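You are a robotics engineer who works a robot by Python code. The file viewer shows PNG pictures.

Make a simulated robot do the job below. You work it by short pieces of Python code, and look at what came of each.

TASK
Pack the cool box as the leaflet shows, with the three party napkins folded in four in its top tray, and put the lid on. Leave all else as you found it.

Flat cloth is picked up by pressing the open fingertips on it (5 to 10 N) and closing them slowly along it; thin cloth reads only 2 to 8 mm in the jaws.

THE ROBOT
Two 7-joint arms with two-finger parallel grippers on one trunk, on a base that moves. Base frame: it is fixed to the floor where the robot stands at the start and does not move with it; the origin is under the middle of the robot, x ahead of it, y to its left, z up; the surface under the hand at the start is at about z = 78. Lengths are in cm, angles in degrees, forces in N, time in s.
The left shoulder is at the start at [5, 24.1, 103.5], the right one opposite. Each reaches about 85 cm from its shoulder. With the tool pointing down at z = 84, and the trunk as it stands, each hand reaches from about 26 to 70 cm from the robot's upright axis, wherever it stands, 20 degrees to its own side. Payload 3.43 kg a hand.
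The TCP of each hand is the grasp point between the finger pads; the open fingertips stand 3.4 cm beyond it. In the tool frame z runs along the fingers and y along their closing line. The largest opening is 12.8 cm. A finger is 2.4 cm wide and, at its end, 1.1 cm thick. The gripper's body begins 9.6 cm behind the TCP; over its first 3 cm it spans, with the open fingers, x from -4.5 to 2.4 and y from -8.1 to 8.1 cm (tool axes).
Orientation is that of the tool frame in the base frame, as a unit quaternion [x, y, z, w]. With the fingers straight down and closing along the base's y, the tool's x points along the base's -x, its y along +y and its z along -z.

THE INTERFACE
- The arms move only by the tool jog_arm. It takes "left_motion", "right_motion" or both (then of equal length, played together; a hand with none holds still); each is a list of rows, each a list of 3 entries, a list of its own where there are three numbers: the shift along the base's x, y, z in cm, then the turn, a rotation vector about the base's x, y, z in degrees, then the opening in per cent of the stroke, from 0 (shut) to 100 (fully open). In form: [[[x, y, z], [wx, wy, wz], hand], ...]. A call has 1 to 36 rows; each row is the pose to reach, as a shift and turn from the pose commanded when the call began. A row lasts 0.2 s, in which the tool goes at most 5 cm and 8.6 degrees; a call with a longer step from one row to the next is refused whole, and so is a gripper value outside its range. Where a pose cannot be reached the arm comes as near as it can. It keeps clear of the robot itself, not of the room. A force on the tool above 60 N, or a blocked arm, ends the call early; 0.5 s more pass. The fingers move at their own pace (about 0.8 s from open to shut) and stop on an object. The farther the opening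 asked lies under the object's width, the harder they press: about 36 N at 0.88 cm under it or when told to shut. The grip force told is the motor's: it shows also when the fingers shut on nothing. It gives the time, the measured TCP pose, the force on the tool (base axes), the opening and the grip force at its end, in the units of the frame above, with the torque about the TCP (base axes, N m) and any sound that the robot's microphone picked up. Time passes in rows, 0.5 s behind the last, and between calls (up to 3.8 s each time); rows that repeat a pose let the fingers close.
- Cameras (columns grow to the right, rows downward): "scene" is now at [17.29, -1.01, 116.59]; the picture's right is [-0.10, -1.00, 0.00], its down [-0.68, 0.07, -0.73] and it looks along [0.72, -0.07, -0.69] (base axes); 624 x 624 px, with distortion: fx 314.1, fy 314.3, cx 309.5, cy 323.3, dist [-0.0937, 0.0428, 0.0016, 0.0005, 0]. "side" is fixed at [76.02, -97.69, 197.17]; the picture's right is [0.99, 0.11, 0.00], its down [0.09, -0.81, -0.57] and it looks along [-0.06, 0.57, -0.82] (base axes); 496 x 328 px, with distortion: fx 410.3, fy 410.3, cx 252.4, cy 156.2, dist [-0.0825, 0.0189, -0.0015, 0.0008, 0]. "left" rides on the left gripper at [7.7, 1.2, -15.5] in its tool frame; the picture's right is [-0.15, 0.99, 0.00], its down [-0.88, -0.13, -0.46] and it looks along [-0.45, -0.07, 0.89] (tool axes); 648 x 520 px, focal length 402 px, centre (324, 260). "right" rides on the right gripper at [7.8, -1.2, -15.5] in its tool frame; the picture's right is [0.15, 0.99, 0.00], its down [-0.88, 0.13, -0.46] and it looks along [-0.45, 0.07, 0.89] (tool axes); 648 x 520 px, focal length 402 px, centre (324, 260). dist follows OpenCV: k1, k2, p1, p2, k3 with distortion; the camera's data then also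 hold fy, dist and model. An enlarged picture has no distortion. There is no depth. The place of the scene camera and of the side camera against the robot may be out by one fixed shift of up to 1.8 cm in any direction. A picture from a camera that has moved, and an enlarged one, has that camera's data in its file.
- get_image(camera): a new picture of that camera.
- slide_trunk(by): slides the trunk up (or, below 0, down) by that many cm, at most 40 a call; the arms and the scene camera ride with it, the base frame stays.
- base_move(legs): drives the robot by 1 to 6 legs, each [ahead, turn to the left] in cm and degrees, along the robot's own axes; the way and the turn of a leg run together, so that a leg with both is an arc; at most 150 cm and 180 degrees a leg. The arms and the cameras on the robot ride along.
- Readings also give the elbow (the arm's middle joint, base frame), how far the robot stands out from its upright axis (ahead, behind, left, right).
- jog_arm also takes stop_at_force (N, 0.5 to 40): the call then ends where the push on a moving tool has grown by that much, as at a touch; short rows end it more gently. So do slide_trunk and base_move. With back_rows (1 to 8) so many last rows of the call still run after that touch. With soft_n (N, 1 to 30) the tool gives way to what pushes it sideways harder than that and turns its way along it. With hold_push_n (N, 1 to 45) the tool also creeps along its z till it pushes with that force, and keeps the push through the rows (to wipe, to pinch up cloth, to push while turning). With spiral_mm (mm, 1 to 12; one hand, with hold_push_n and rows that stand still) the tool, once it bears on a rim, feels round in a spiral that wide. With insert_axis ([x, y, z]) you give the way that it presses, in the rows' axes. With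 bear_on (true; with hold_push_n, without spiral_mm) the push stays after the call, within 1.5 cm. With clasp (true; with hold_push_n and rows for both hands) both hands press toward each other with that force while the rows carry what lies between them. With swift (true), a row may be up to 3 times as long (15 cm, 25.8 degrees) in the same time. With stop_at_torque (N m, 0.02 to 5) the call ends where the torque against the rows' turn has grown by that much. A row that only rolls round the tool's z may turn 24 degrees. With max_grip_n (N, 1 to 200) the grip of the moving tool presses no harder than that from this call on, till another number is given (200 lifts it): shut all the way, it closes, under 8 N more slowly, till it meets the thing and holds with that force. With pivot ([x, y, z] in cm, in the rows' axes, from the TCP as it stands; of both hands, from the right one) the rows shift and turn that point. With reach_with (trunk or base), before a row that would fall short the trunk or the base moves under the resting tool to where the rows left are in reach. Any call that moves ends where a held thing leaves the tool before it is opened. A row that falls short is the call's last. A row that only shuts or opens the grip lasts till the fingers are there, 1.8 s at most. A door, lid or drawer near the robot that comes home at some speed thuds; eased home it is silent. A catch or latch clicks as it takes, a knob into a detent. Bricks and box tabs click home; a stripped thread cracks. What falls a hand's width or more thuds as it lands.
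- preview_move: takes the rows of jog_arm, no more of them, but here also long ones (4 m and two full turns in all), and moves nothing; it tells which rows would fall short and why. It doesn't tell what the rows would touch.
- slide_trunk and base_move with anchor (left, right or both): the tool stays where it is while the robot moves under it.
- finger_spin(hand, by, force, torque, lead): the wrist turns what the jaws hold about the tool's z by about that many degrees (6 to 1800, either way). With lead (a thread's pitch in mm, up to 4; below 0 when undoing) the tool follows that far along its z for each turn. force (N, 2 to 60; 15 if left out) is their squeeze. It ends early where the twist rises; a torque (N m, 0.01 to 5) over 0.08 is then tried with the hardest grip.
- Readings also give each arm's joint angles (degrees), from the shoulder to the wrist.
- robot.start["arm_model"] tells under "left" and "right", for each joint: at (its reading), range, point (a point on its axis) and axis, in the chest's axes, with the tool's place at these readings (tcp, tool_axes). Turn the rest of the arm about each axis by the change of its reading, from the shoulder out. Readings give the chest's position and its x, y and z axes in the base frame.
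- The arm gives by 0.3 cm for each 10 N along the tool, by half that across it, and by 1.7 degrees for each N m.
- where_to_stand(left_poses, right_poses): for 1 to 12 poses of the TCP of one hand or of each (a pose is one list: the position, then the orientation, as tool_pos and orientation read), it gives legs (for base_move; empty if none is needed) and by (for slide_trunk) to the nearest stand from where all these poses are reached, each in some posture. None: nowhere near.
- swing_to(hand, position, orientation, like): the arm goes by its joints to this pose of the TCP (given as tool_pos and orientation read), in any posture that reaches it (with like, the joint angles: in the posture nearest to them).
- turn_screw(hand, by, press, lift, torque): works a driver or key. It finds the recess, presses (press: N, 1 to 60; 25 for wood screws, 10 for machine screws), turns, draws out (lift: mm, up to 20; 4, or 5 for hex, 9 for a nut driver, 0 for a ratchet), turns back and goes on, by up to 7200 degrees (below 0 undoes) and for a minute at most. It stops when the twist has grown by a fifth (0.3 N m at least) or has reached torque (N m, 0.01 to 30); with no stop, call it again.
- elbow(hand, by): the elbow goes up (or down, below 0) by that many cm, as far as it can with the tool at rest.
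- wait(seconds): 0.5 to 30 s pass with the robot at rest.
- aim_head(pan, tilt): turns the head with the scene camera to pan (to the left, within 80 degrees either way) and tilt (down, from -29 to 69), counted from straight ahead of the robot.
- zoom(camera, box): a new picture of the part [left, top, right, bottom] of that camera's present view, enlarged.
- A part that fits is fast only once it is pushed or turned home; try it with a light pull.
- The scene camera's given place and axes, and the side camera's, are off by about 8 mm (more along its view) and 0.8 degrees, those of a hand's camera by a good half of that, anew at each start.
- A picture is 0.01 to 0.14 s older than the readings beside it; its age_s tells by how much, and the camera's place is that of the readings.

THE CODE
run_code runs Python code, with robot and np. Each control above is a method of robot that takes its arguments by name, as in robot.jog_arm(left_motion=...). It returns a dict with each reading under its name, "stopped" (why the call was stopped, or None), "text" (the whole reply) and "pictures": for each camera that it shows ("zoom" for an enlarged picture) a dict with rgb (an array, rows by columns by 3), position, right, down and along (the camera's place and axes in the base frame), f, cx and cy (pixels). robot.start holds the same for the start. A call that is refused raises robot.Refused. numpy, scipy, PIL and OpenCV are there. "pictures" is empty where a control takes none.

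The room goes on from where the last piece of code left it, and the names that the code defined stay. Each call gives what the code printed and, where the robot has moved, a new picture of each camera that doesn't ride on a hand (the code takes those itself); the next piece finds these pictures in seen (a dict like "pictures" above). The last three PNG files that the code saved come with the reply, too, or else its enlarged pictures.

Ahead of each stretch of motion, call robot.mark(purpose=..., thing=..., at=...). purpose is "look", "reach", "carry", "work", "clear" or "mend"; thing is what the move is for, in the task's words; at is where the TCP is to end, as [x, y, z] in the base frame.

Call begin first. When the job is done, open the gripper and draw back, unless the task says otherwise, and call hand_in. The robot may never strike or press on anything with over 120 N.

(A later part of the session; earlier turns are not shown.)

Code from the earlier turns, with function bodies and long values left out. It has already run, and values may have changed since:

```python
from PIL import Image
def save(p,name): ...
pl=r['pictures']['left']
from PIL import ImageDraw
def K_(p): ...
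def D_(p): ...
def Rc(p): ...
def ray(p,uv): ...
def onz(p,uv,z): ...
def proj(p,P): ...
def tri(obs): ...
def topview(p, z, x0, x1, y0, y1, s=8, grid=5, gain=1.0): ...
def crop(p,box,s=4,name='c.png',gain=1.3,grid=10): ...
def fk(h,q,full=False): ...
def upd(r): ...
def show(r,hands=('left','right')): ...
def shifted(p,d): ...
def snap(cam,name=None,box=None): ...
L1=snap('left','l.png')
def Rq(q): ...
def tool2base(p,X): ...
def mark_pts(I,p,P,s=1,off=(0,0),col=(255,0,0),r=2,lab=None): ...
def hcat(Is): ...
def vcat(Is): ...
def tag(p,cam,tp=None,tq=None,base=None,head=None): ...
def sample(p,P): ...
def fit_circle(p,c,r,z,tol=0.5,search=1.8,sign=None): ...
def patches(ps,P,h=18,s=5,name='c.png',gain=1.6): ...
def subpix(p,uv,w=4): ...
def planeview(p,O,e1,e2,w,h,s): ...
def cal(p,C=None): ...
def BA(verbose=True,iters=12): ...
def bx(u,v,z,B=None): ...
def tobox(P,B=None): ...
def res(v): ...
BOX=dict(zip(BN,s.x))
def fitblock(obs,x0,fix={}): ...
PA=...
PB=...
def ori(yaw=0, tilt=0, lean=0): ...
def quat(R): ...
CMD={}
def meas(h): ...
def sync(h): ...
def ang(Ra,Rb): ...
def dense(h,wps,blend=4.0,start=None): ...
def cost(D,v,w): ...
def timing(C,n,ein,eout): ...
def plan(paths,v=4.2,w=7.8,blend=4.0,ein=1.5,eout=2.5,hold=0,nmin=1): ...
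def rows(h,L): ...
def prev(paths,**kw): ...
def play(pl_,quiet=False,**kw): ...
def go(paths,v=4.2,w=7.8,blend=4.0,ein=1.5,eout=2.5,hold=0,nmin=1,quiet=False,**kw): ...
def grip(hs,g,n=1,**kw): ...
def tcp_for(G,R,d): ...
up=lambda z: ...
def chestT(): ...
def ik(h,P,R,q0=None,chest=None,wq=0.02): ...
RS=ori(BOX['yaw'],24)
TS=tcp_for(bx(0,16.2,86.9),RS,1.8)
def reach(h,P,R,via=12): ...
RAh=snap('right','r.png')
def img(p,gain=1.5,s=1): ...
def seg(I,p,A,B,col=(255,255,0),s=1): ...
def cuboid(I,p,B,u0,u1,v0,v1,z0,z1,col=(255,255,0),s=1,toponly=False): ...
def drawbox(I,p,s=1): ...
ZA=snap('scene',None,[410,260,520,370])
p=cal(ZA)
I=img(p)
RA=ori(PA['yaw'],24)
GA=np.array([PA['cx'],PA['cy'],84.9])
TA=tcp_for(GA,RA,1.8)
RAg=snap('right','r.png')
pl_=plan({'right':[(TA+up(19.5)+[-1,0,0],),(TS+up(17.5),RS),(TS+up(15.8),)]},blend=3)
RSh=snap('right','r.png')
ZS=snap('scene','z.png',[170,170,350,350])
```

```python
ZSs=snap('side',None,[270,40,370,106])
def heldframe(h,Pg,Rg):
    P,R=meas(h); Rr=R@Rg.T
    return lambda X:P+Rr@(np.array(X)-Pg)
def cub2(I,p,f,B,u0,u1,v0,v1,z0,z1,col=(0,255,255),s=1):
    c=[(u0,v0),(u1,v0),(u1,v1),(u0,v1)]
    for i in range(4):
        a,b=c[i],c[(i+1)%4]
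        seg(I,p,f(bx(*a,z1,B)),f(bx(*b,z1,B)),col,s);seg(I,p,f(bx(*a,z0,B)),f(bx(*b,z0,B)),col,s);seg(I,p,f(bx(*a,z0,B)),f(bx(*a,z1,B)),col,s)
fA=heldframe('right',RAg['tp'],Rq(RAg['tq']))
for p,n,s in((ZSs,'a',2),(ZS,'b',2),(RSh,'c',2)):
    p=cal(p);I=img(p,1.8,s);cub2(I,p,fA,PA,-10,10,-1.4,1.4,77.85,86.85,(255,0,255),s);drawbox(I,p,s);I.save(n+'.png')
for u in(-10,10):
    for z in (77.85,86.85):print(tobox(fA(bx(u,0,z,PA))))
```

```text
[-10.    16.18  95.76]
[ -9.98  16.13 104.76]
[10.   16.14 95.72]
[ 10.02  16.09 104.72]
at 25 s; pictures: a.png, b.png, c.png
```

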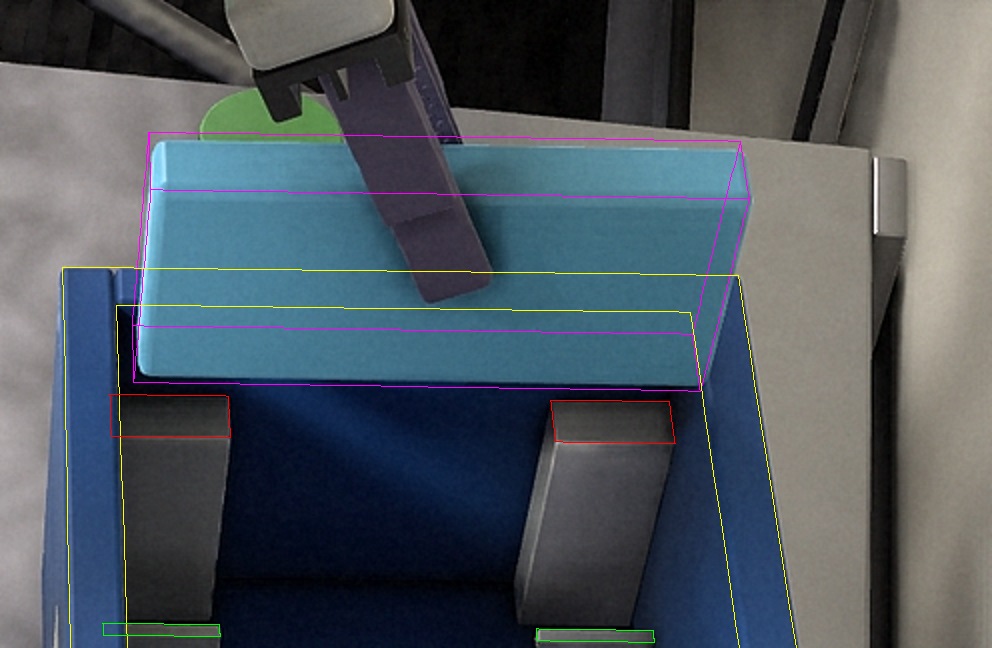

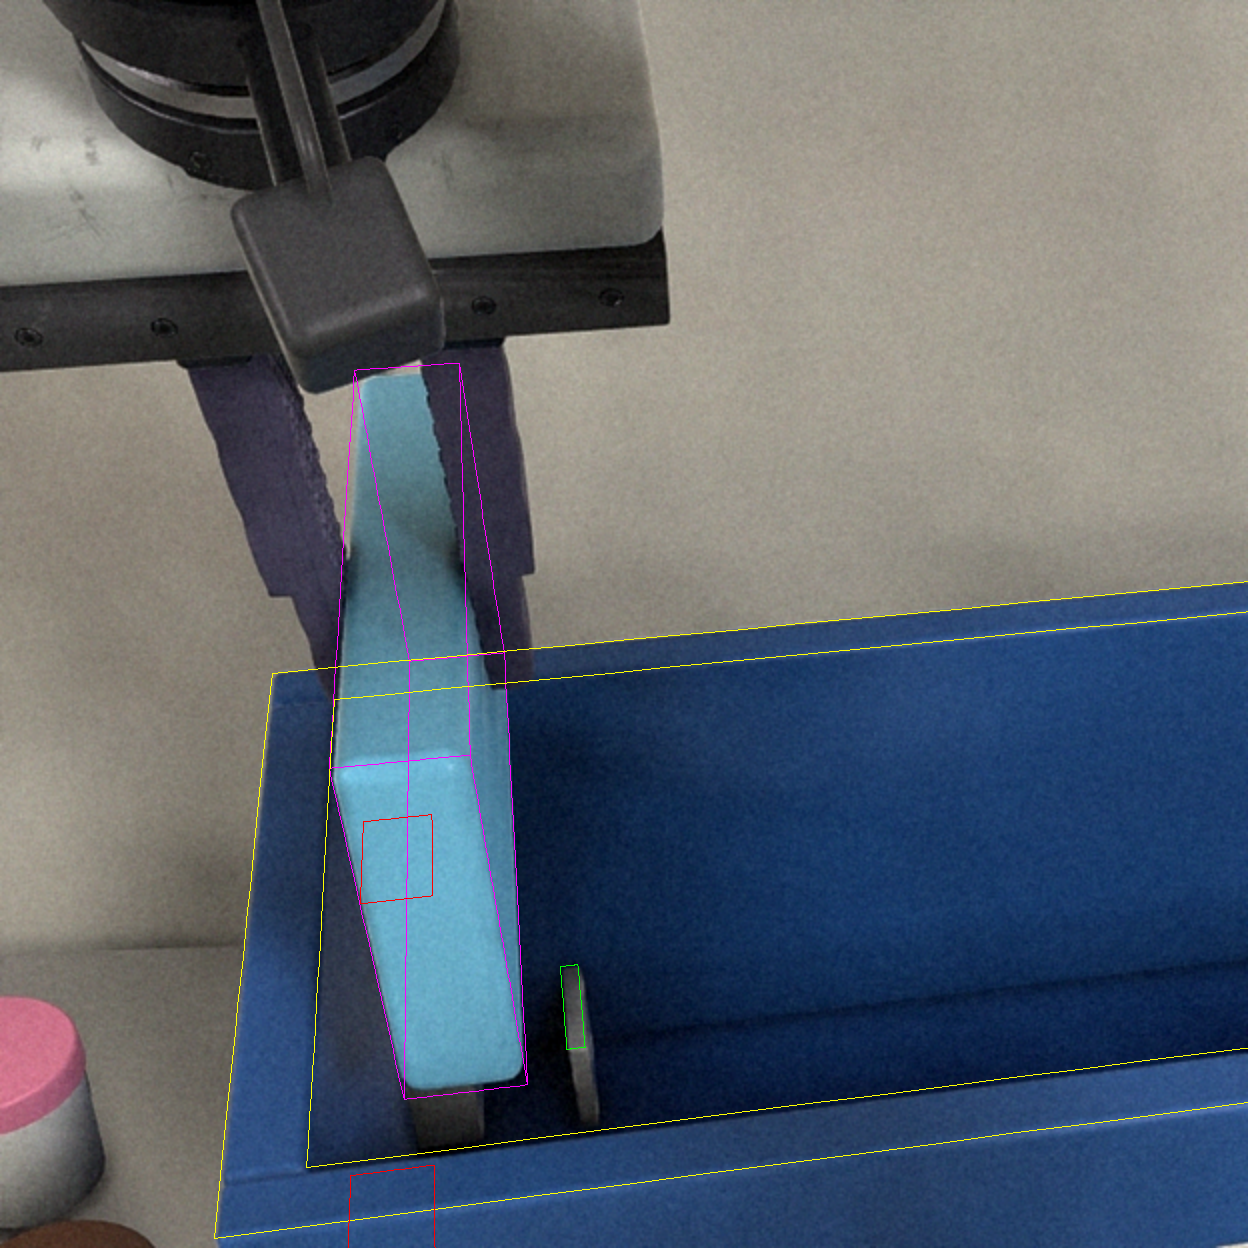

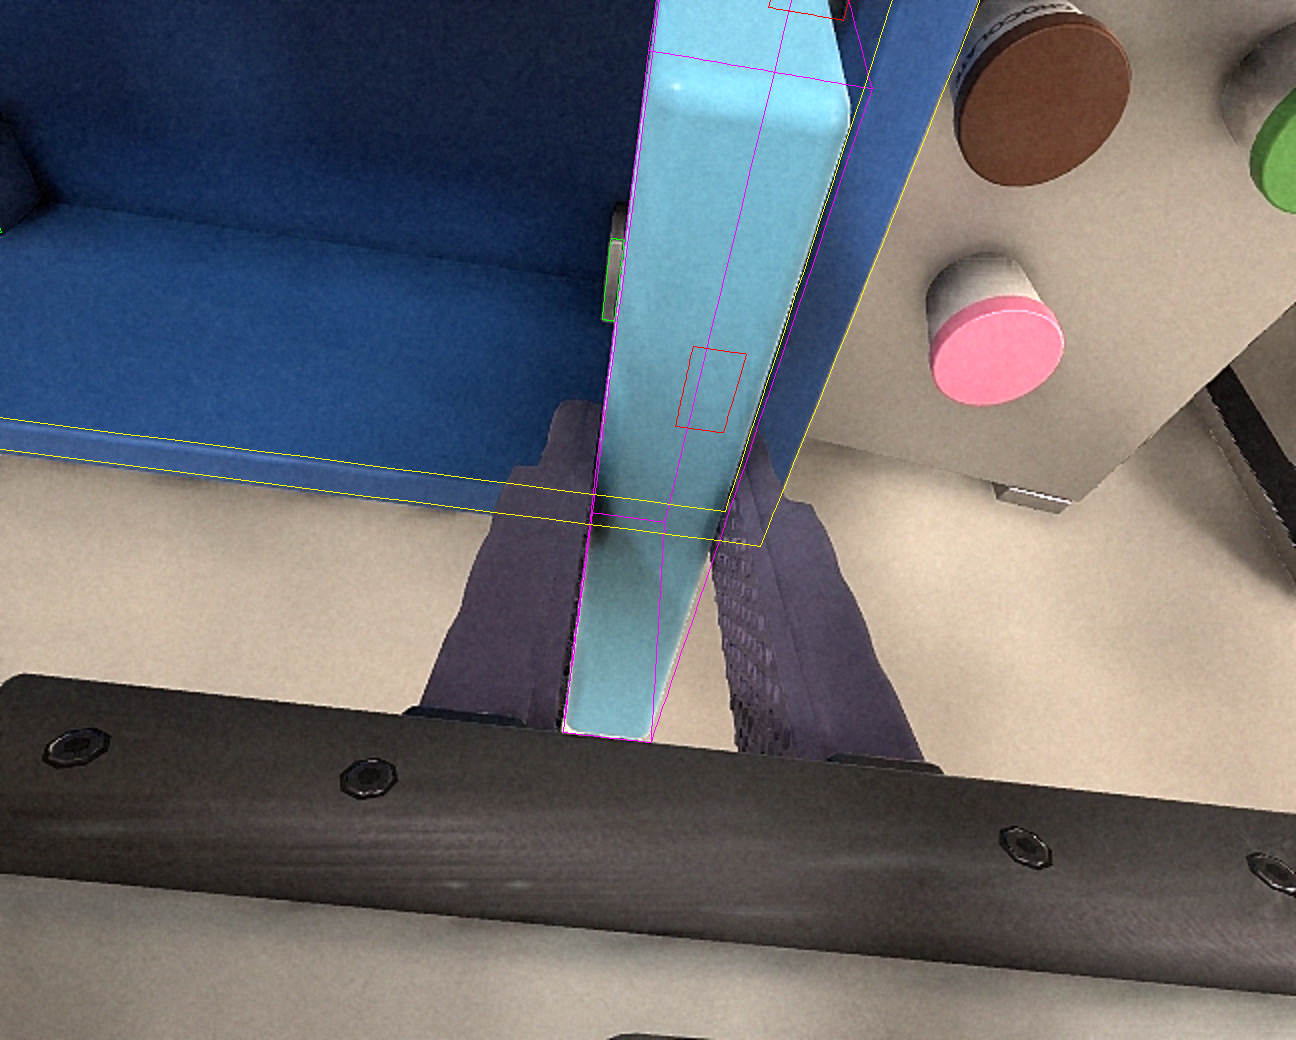

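```python
TS2=TS+bx(-0.05,0,0)-bx(0,0,0)
r=go({'right':[(TS2+up(13),),(TS2+up(-0.35),)]},v=1.0,blend=1,ein=0,eout=2,stop_at_force=8)
```

```text
t 31.6 stopped: None base [20.52, -0.17, -0.2] chest [20.31, -0.03, 115.53]
  right pos [83.61, 7.77, 88.5] q [-0.046, 0.977, 0.009, 0.21] F [1.8, 0.3, 0.1] T [0.06, -0.16, 0.06] w 2.76 gf 36.0 
     J [95.8, -13.9, -118.9, 44.1, -84.3, 58.6, -124.2] elbow [54.9, -15.1, 117.5]
  TEXT: right joints allow a turn about the tool's z of: [290.0, -40.0] | stops so far: 1
    err right [ 0.04 -0.03  0.31] 0.28
at 32 s; pictures: scene, side
```

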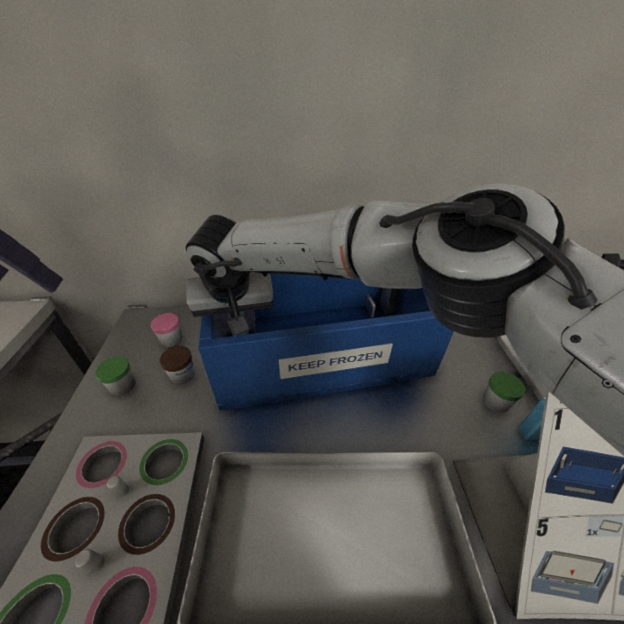

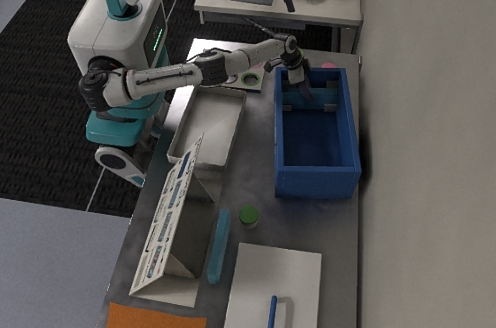

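```python
pz=cal(ZS);Pt,Rt=RSh['tp'],Rq(RSh['tq'])
def ontool(p,uv,Pt,Rt,ax,val):
    o=Rt.T@(p['position']-Pt);d=Rt.T@ray(p,uv);return o+d*(val-o[ax])/d[ax]
print([ontool(pz,uv,Pt,Rt,0,2.4) for uv in[(334,161),(331,115),(267,286),(252,172)]])
robot.mark(purpose='clear',thing='ice pack',at=(TS2+up(11)).round(1).tolist())
grip('right',3.45,quiet=True)
RB=ori(PB['yaw']-180,13,-2.0);GB=np.array([PB['cx'],PB['cy'],85.0]);TB=tcp_for(GB,RB,1.8);print(RB[:,2],TB,ik('right',TB,RB))
P0=CMD['right'][0]
path={'right':[(P0+up(12.5),None,3.45),([74,-25,102],ori(-40,18,-1),6),(TB+[1.3,0,11],RB,6.5)]}
prev(path)
robot.mark(purpose='reach',thing='second ice pack',at=TB.round(1).tolist())
go(path,blend=3)
RBh=snap('right','r.png');ZSs=snap('side','z.png',[265,55,375,205])
```

```text
[array([ 2.4 , -6.36, -9.54]), array([  2.4 ,  -6.35, -11.85]), array([ 2.4 , -3.03, -2.28]), array([ 2.4 , -3.16, -9.26])]
[-0.04 -0.22 -0.97] [ 60.63 -51.11  86.75] (array([ 110.69,   76.54, -124.94,   98.66,  -98.77,   81.79,  -65.02]), 0.0, np.float64(0.0), array([ 33.79, -53.95, 117.56]), 42.8)
20 rows: every row is in reach
t 37.9 stopped: None base [20.52, -0.17, -0.2] chest [20.31, -0.03, 115.55]
  right pos [61.87, -51.1, 97.74] q [0.718, 0.687, -0.094, 0.064] F [-0.9, -0.2, 0.5] T [0.04, -0.11, 0.07] w 6.36 gf 0.1 
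     J [126.2, 74.2, -124.5, 95.8, -92.0, 96.3, -69.4] elbow [33.9, -53.6, 120.6]
  TEXT: right joints allow a turn about the tool's z of: [240.0, -100.0] | stops so far: 1
    err right [-0.06  0.01 -0.01] 0.23
at 38 s; pictures: scene, side, r.png, z.png
```

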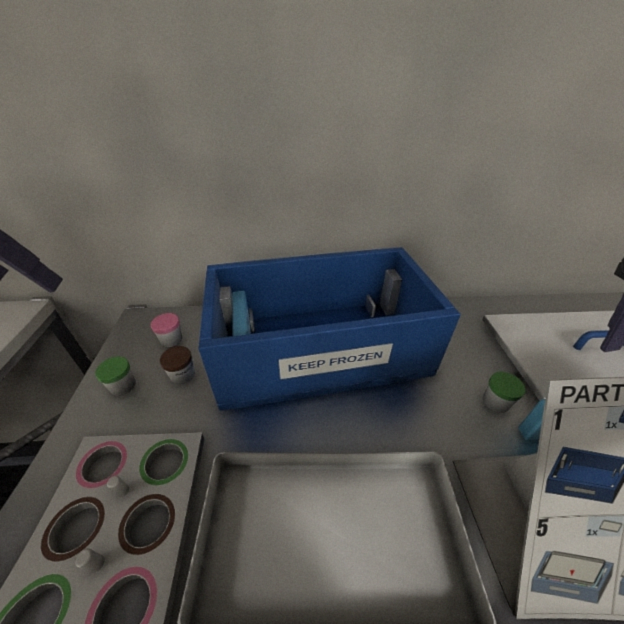

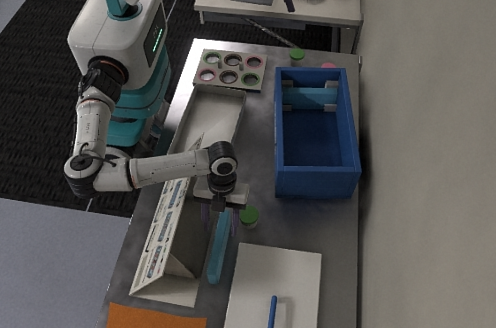

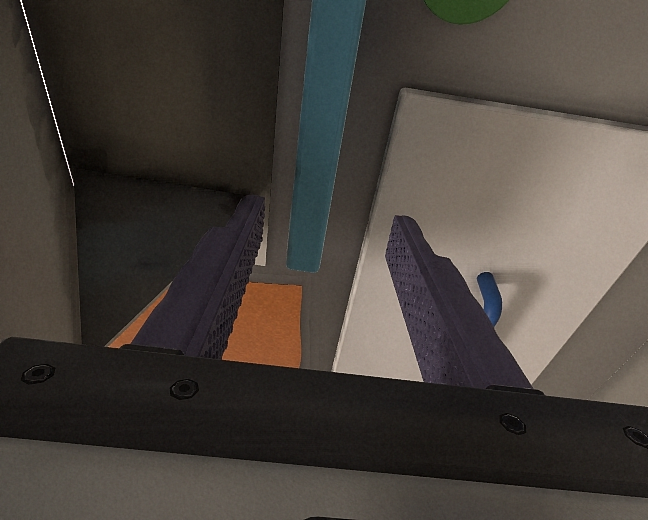

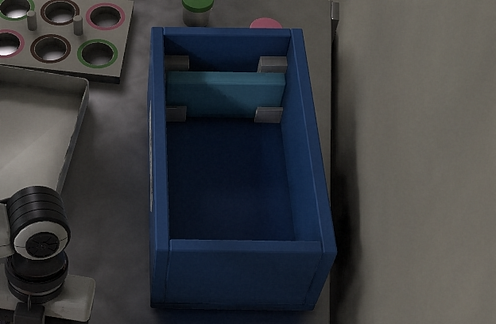

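```python
p=cal(RBh);I=img(p,1.8,2);cuboid(I,p,PB,-10,10,-1.4,1.4,77.85,86.85,s=2);seg(I,p,[53.8,-26.9,104.15],[51.4,-68.5,104.3],(255,0,0),2);I.save('a.png')
for uv in [(311,0),(366,0),(286.5,269),(319,272)]: print(tobox(onz(p,uv,86.6),PB))
```

```text
[ 8.45  1.36 86.6 ]
[ 8.85 -1.45 86.6 ]
[-10.16   1.26  86.6 ]
[-9.98 -1.38 86.6 ]
at 38 s; pictures: a.png
```

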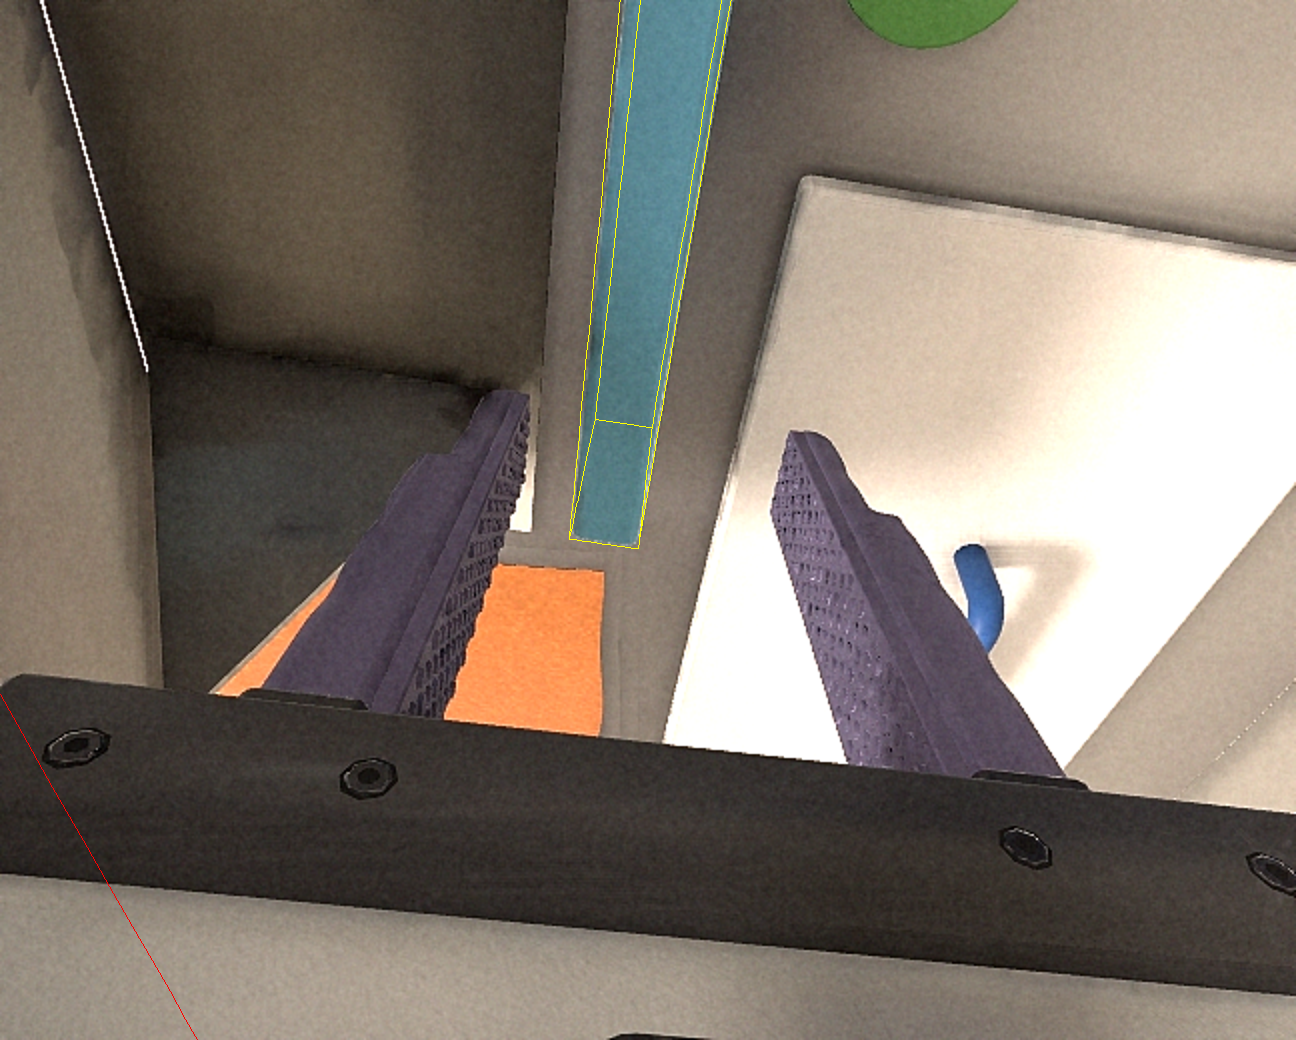

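```python
PB['cx']=60.6;PB['cy']=-51.52
RB=ori(PB['yaw']-180,13,0);GB=np.array([PB['cx'],PB['cy'],85.0]);TB=tcp_for(GB,RB,1.8)
robot.mark(purpose='reach',thing='second ice pack',at=TB.round(1).tolist())
go({'right':[(TB+[0.2,0,5],RB,5.5),(TB,RB,4.8)]},v=2.5,blend=2)
grip('right',0)
RBg=snap('right','r.png');snap('side','z.png',[90,120,290,280]);
```

```text
t 39.5 stopped: None base [20.52, -0.17, -0.2] chest [20.31, -0.03, 115.54]
  right pos [60.63, -51.12, 86.68] q [0.717, 0.688, -0.082, 0.077] F [-1.1, -1.5, 0.4] T [0.17, -0.07, 0.06] w 4.86 gf 0.0 
     J [108.5, 78.4, -122.0, 100.3, -100.7, 81.1, -64.7] elbow [33.0, -54.2, 117.0]
  TEXT: right joints allow a turn about the tool's z of: [230.0, -100.0] | stops so far: 1
    err right [ 0.01 -0.   -0.07] 0.19
t 40.7 stopped: None base [20.52, -0.17, -0.2] chest [20.31, -0.03, 115.54]
  right pos [60.61, -51.12, 86.74] q [0.717, 0.688, -0.082, 0.077] F [0.1, 0.5, -0.1] T [-0.21, 0.14, -0.01] w 2.76 gf 36.1 
     J [108.6, 78.4, -122.0, 100.3, -100.7, 81.3, -64.8] elbow [33.0, -54.2, 117.0]
  TEXT: right joints allow a turn about the tool's z of: [230.0, -100.0] | stops so far: 1
    err right [-0.01 -0.   -0.01] 0.19
at 41 s; pictures: scene, side, r.png, z.png
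```

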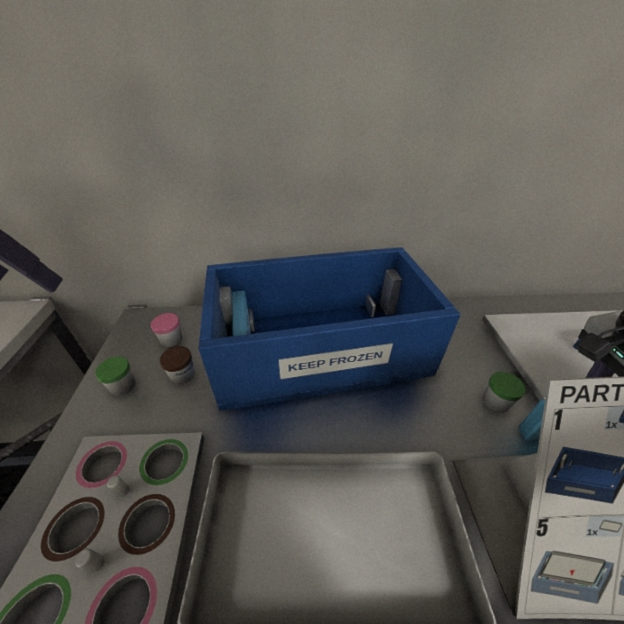

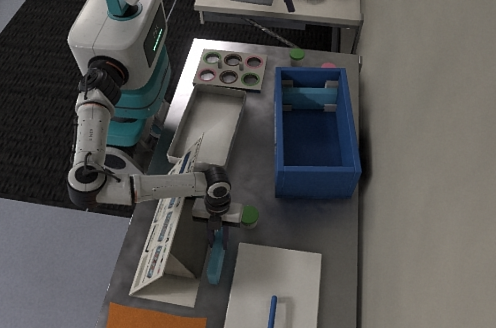

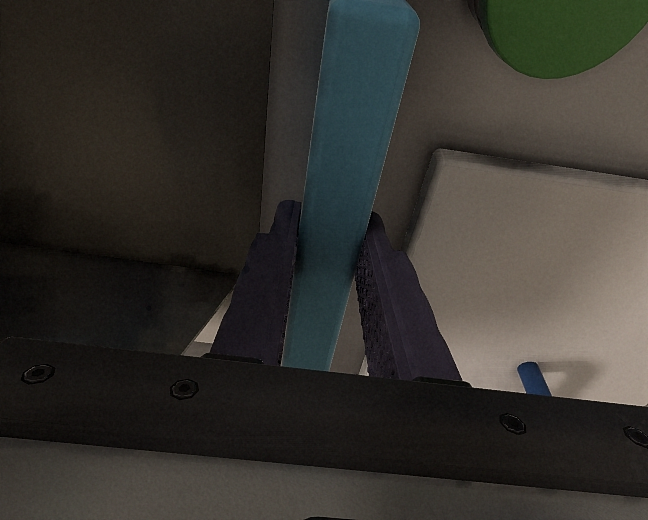

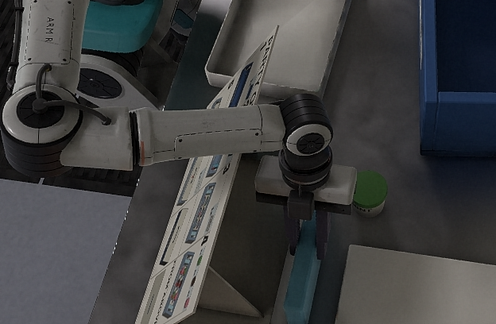

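```python
RS2=ori(BOX['yaw'],13);TS3=tcp_for(bx(0,-16.2,87.0),RS2,1.8)
path={'right':[(TB+[0.8,0,10],),([68,-46,105.5],ori(-72,13)),(TS3+up(17.8),RS2),(TS3+up(15.8),)]}
prev(path,blend=3)
robot.mark(purpose='carry',thing='second ice pack',at=TS3.round(1).tolist())
go(path,blend=3)
RSh2=snap('right');ZS=snap('scene',None,[330,180,490,340]);ZSs=snap('side',None,[270,115,380,188])
fB=heldframe('right',RBg['tp'],Rq(RBg['tq']))
for p,n,s in((ZSs,'a',2),(ZS,'b',1),(RSh2,'c',1)):
    p=cal(p);I=img(p,1.8,s);cub2(I,p,fB,PB,-10,10,-1.4,1.4,77.85,86.85,(255,0,255),s);drawbox(I,p,s);I.save(n+'.png')
for u in(-10,10):
    for z in (77.85,86.85):print(tobox(fB(bx(u,0,z,PB))))
```

```text
17 rows: every row is in reach
t 44.6 stopped: None base [20.52, -0.17, -0.2] chest [20.36, -0.05, 115.52]
  right pos [86.99, -24.46, 104.43] q [-0.047, 0.992, 0.007, 0.114] F [0.7, -0.8, -4.7] T [0.09, 0.22, 0.13] w 2.76 gf 35.8 
     J [106.0, 23.1, -100.6, 46.4, -80.2, 84.6, -162.9] elbow [53.5, -34.6, 123.3]
  TEXT: right joints allow a turn about the tool's z of: [340.0, -10.0] | stops so far: 1
    err right [ 0.02 -0.03 -0.12] 0.24
[ 10.05 -16.15  95.58]
[ 10.02 -16.2  104.58]
[ -9.95 -16.21  95.51]
[ -9.98 -16.26 104.51]
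at 45 s; pictures: scene, side, a.png, b.png, c.png
```

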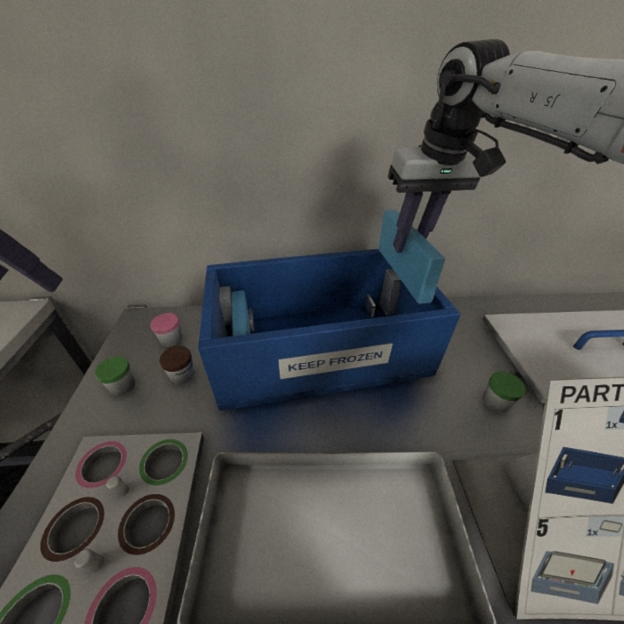

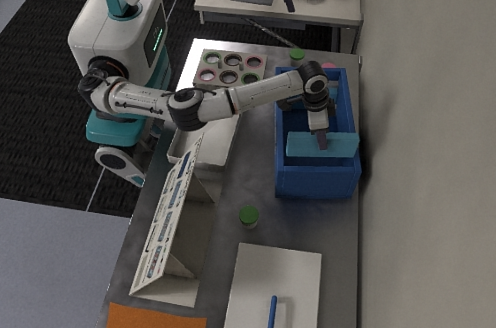

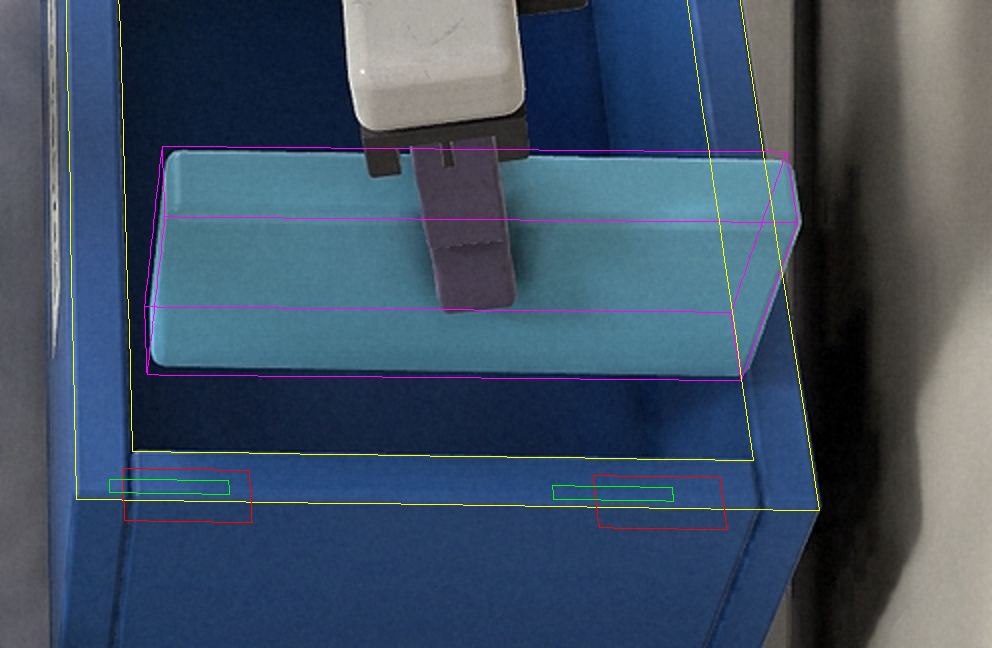

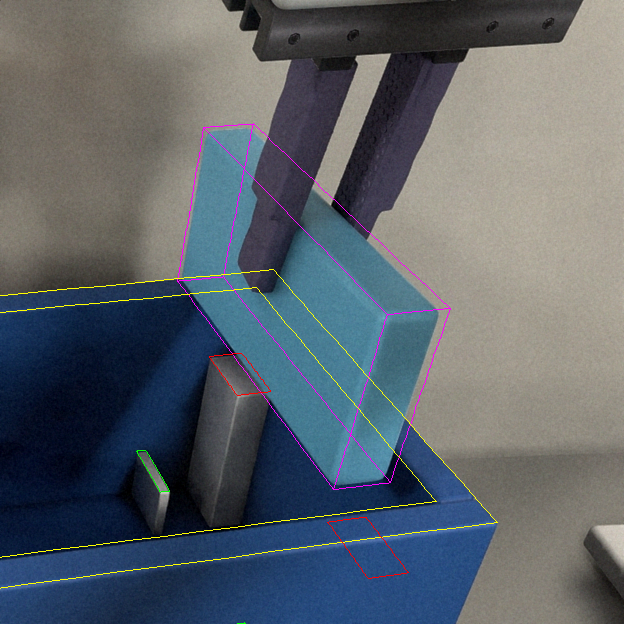

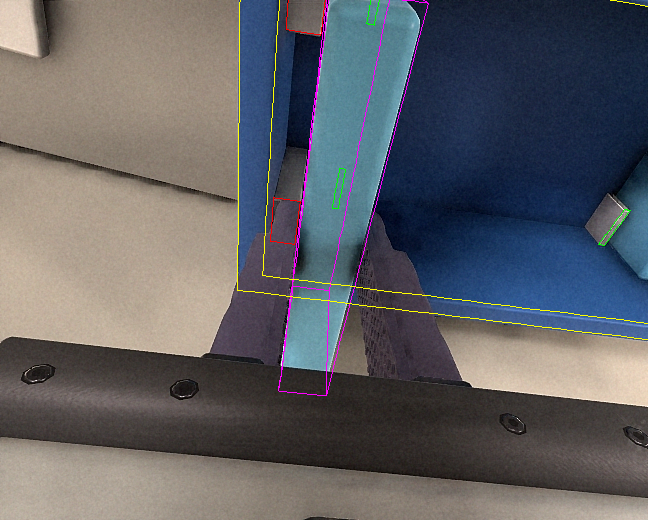

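```python
TS4=TS3+bx(-0.13,0,0)-bx(0,0,0)
r=go({'right':[(TS4+up(14),),(TS4+up(-0.3),)]},v=1.0,blend=1,ein=0,eout=2,stop_at_force=8)
```

```text
t 51.4 stopped: None base [20.52, -0.17, -0.2] chest [20.29, -0.02, 115.54]
  right pos [86.84, -24.44, 88.74] q [-0.046, 0.993, 0.006, 0.112] F [0.0, -1.2, 0.7] T [0.21, 0.03, 0.15] w 2.76 gf 36.1 
     J [91.8, 25.8, -103.1, 52.4, -85.8, 69.1, -158.6] elbow [54.0, -36.0, 116.0]
  TEXT: right joints allow a turn about the tool's z of: [330.0, -10.0] | stops so far: 1
    err right [ 0.   -0.    0.29] 0.16
at 51 s; pictures: scene, side
```

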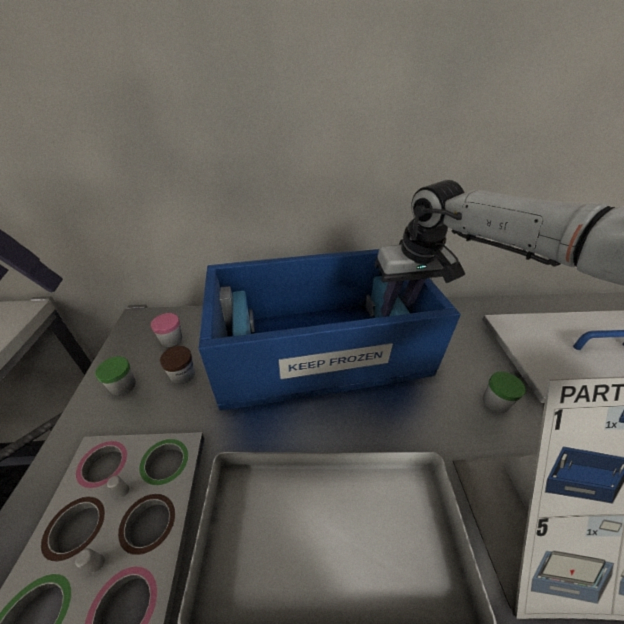

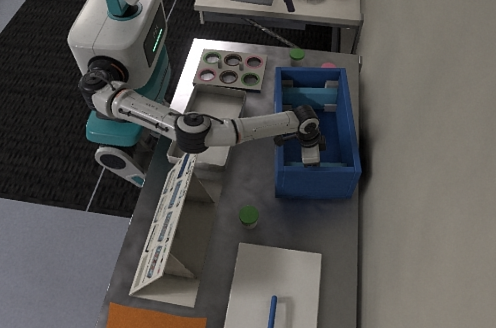

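```python
ZH=snap('scene',None,[30,420,215,605])
crop(ZH,(0,0,624,624),2,'a.png',1.5,50)
crop(pl,(330,70,450,230),6,'b.png',1.5,10)
topview(cal(L1),79.82,36,70,12,39,s=28,grid=1,gain=1.3).save('c.png')
```

```text
at 51 s; pictures: a.png, b.png, c.png
```

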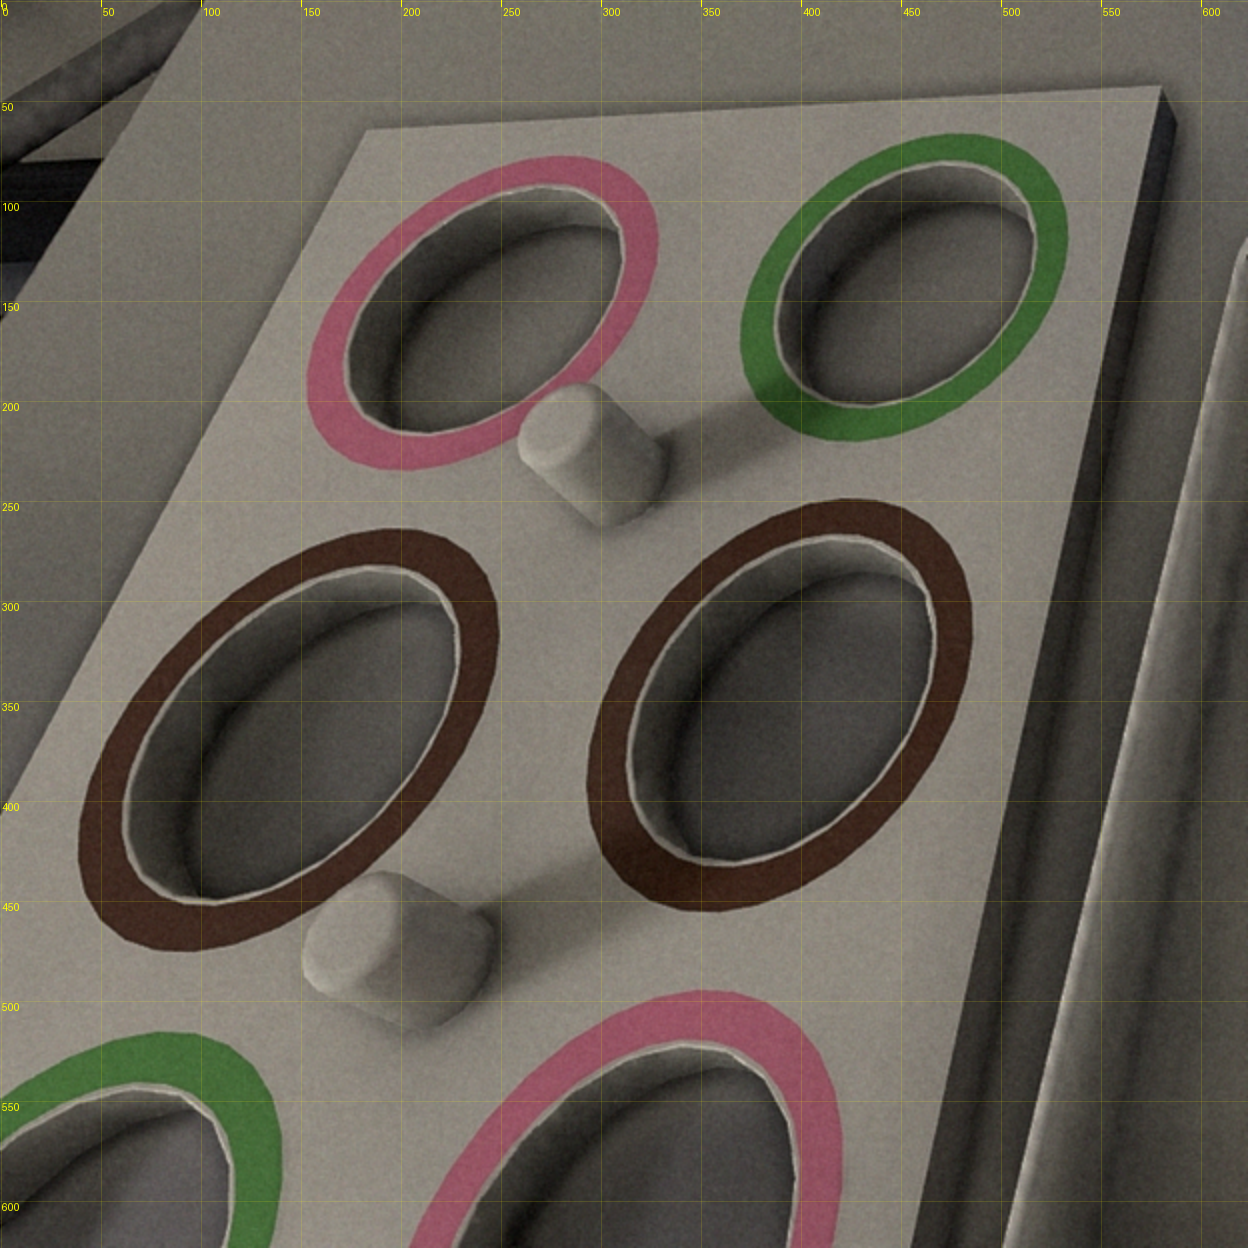

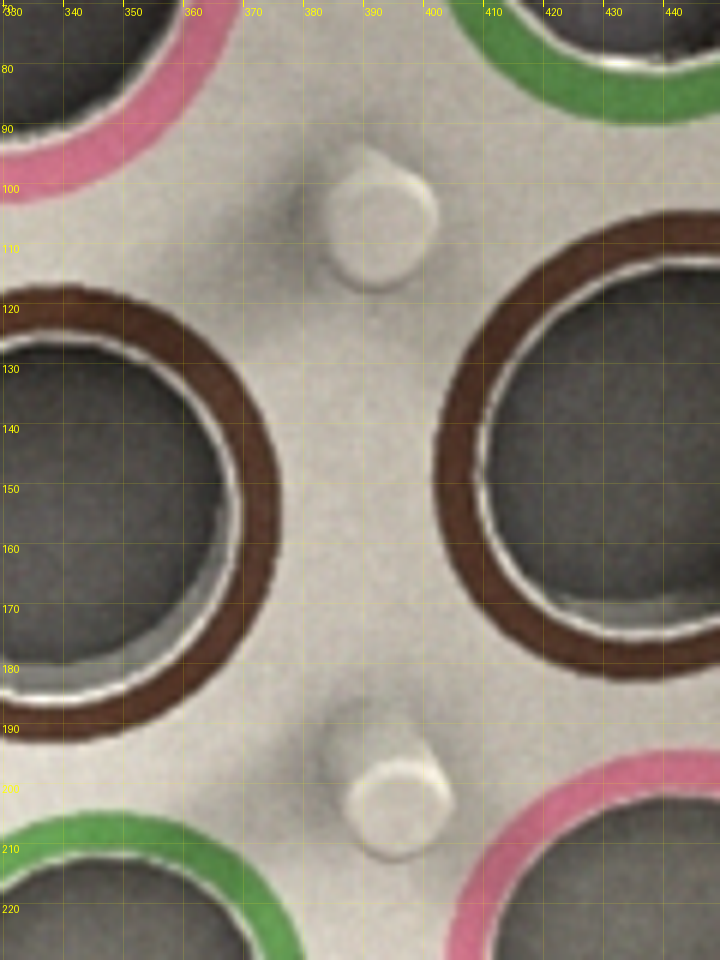

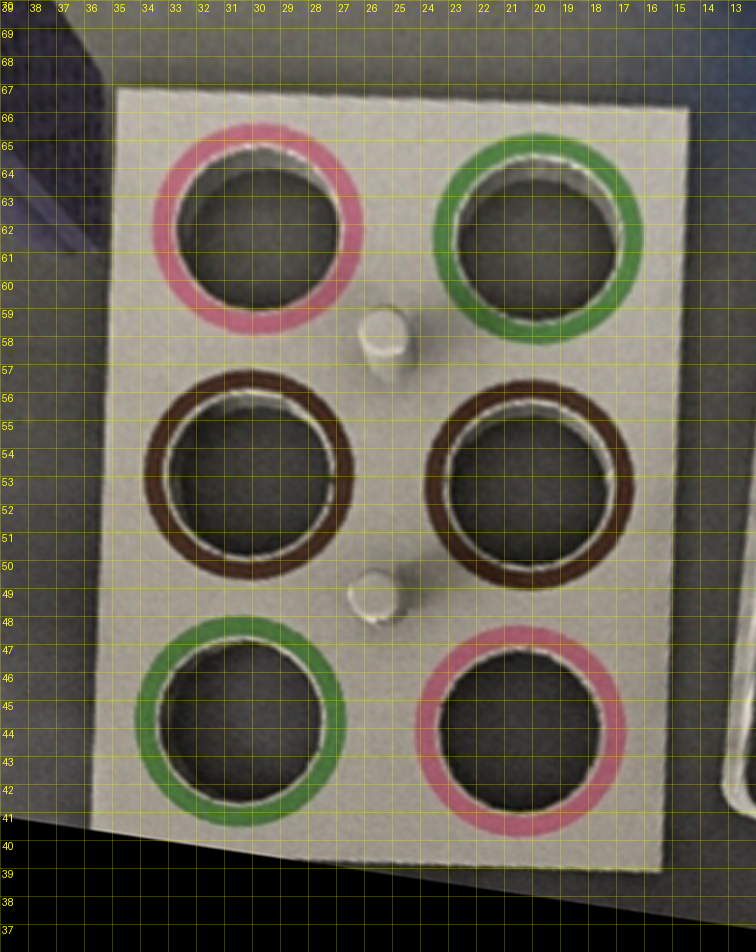

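```python
g0=tri([(cal(pl),(393,107.5)),(cal(ZH),(176,466))]);g1=tri([(cal(pl),(396,204.3)),(cal(ZH),(279,212))]);print(g0,g1)
print([onz(cal(ZH),uv,79.82) for uv in [(183,64),(579,42)]],onz(cal(ZH),(587,60),77.85))
HO=dict(cx=52.87,cy=25.12,yaw=-2.03)
Rh=ori(HO['yaw']+90,23);Th=tcp_for([HO['cx'],HO['cy'],80.85],Rh,3.4);print(Th)
Rb=ori(BOX['yaw'],23);Tb=tcp_for(bx(0,0,82.85),Rb,3.4);print(tobox(Tb))
for X in ([2.4,0,-9.6],[2.4,0,-12.6],[7.8,-1.2,-15.5],[9.8,-1.2,-14.5],[1.2,0,3.4]): print(X,tobox(Tb+Rb@np.array(X)))
P0=CMD['right'][0]
path={'right':[(P0+up(12.5),None,3.45),([70,-5,101.5],ori(40,18),8),(Th+up(9),Rh,12.0),(Th,)]}
prev(path,blend=3)
```

```text
(array([48.42, 25.31, 83.16]), [0.02, 0.02]) (array([57.18, 24.95, 83.25]), [0.0, 0.0])
[array([66.81, 34.71, 79.82]), array([66.06, 14.45, 79.82])] [66.11 14.48 77.85]
[52.82 23.79 83.98]
[-1.33 -0.   85.98]
[2.4, 0, -9.6] [-7.29  0.   93.88]
[2.4, 0, -12.6] [-8.46 -0.   96.64]
[7.8, -1.2, -15.5] [-14.56  -1.2   97.2 ]
[9.8, -1.2, -14.5] [-16.02  -1.2   95.5 ]
[1.2, 0, 3.4] [-1.1   0.   82.38]
21 rows: every row is in reach
at 51 s; pictures: scene, side
```

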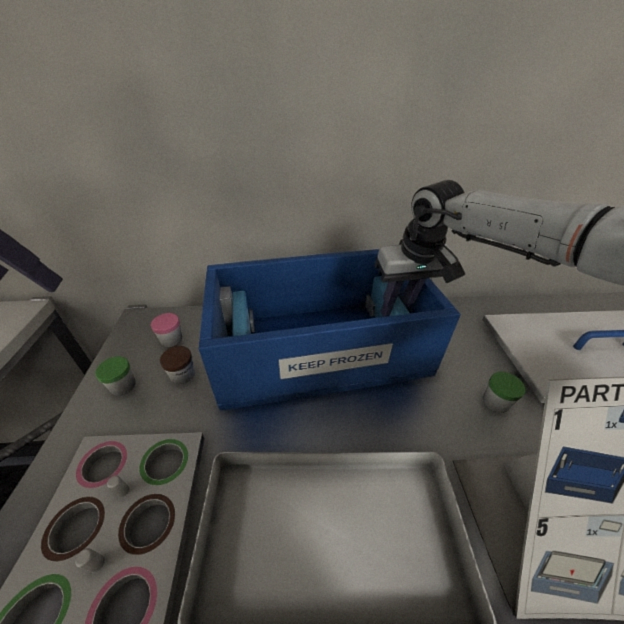

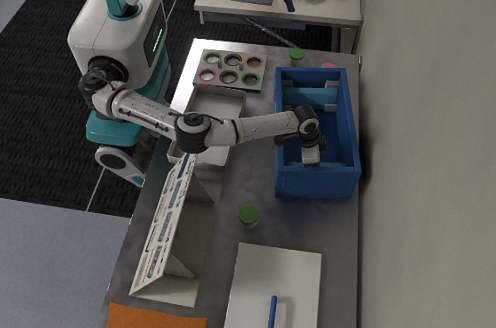

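```python
HO=dict(cx=52.85,cy=25.12,yaw=-2.05)
Rh=ori(HO['yaw']+90,23);Th=tcp_for([HO['cx'],HO['cy'],81.8],Rh,2.4)
robot.mark(purpose='clear',thing='second ice pack',at=(P0+up(12)).round(1).tolist())
grip('right',3.45,quiet=True)
robot.mark(purpose='reach',thing='cup holder',at=Th.round(1).tolist())
path={'right':[(P0+up(12.5),None,3.45),([68,-2,101.5],ori(42,20),9),(Th+up(10),Rh,12.4),(Th+up(4),)]}
go(path,blend=3)
RHh=snap('right')
p=cal(RHh);I=img(p,1.5,2);cuboid(I,p,HO,-13.6,13.6,-10.2,10.2,77.85,79.82,s=2,toponly=True)
for u in(-4.4,4.4):cuboid(I,p,HO,u-.9,u+.9,-.9,.9,79.82,83.2,s=2)
I.save('a.png')
```

```text
t 57.4 stopped: None base [20.52, -0.17, -0.2] chest [20.32, -0.04, 115.49]
  right pos [52.78, 24.25, 87.98] q [-0.68, 0.706, 0.138, 0.142] F [1.5, -0.2, 0.8] T [0.0, 0.2, 0.38] w 12.36 gf 0.0 
     J [90.4, -14.9, -100.9, 83.7, -93.1, 56.6, -167.7] elbow [54.7, -14.4, 115.3]
  TEXT: right joints allow a turn about the tool's z of: [340.0, 0.0] | stops so far: 1
    err right [-0.04  0.07 -0.03] 0.2
at 57 s; pictures: scene, side, a.png
```

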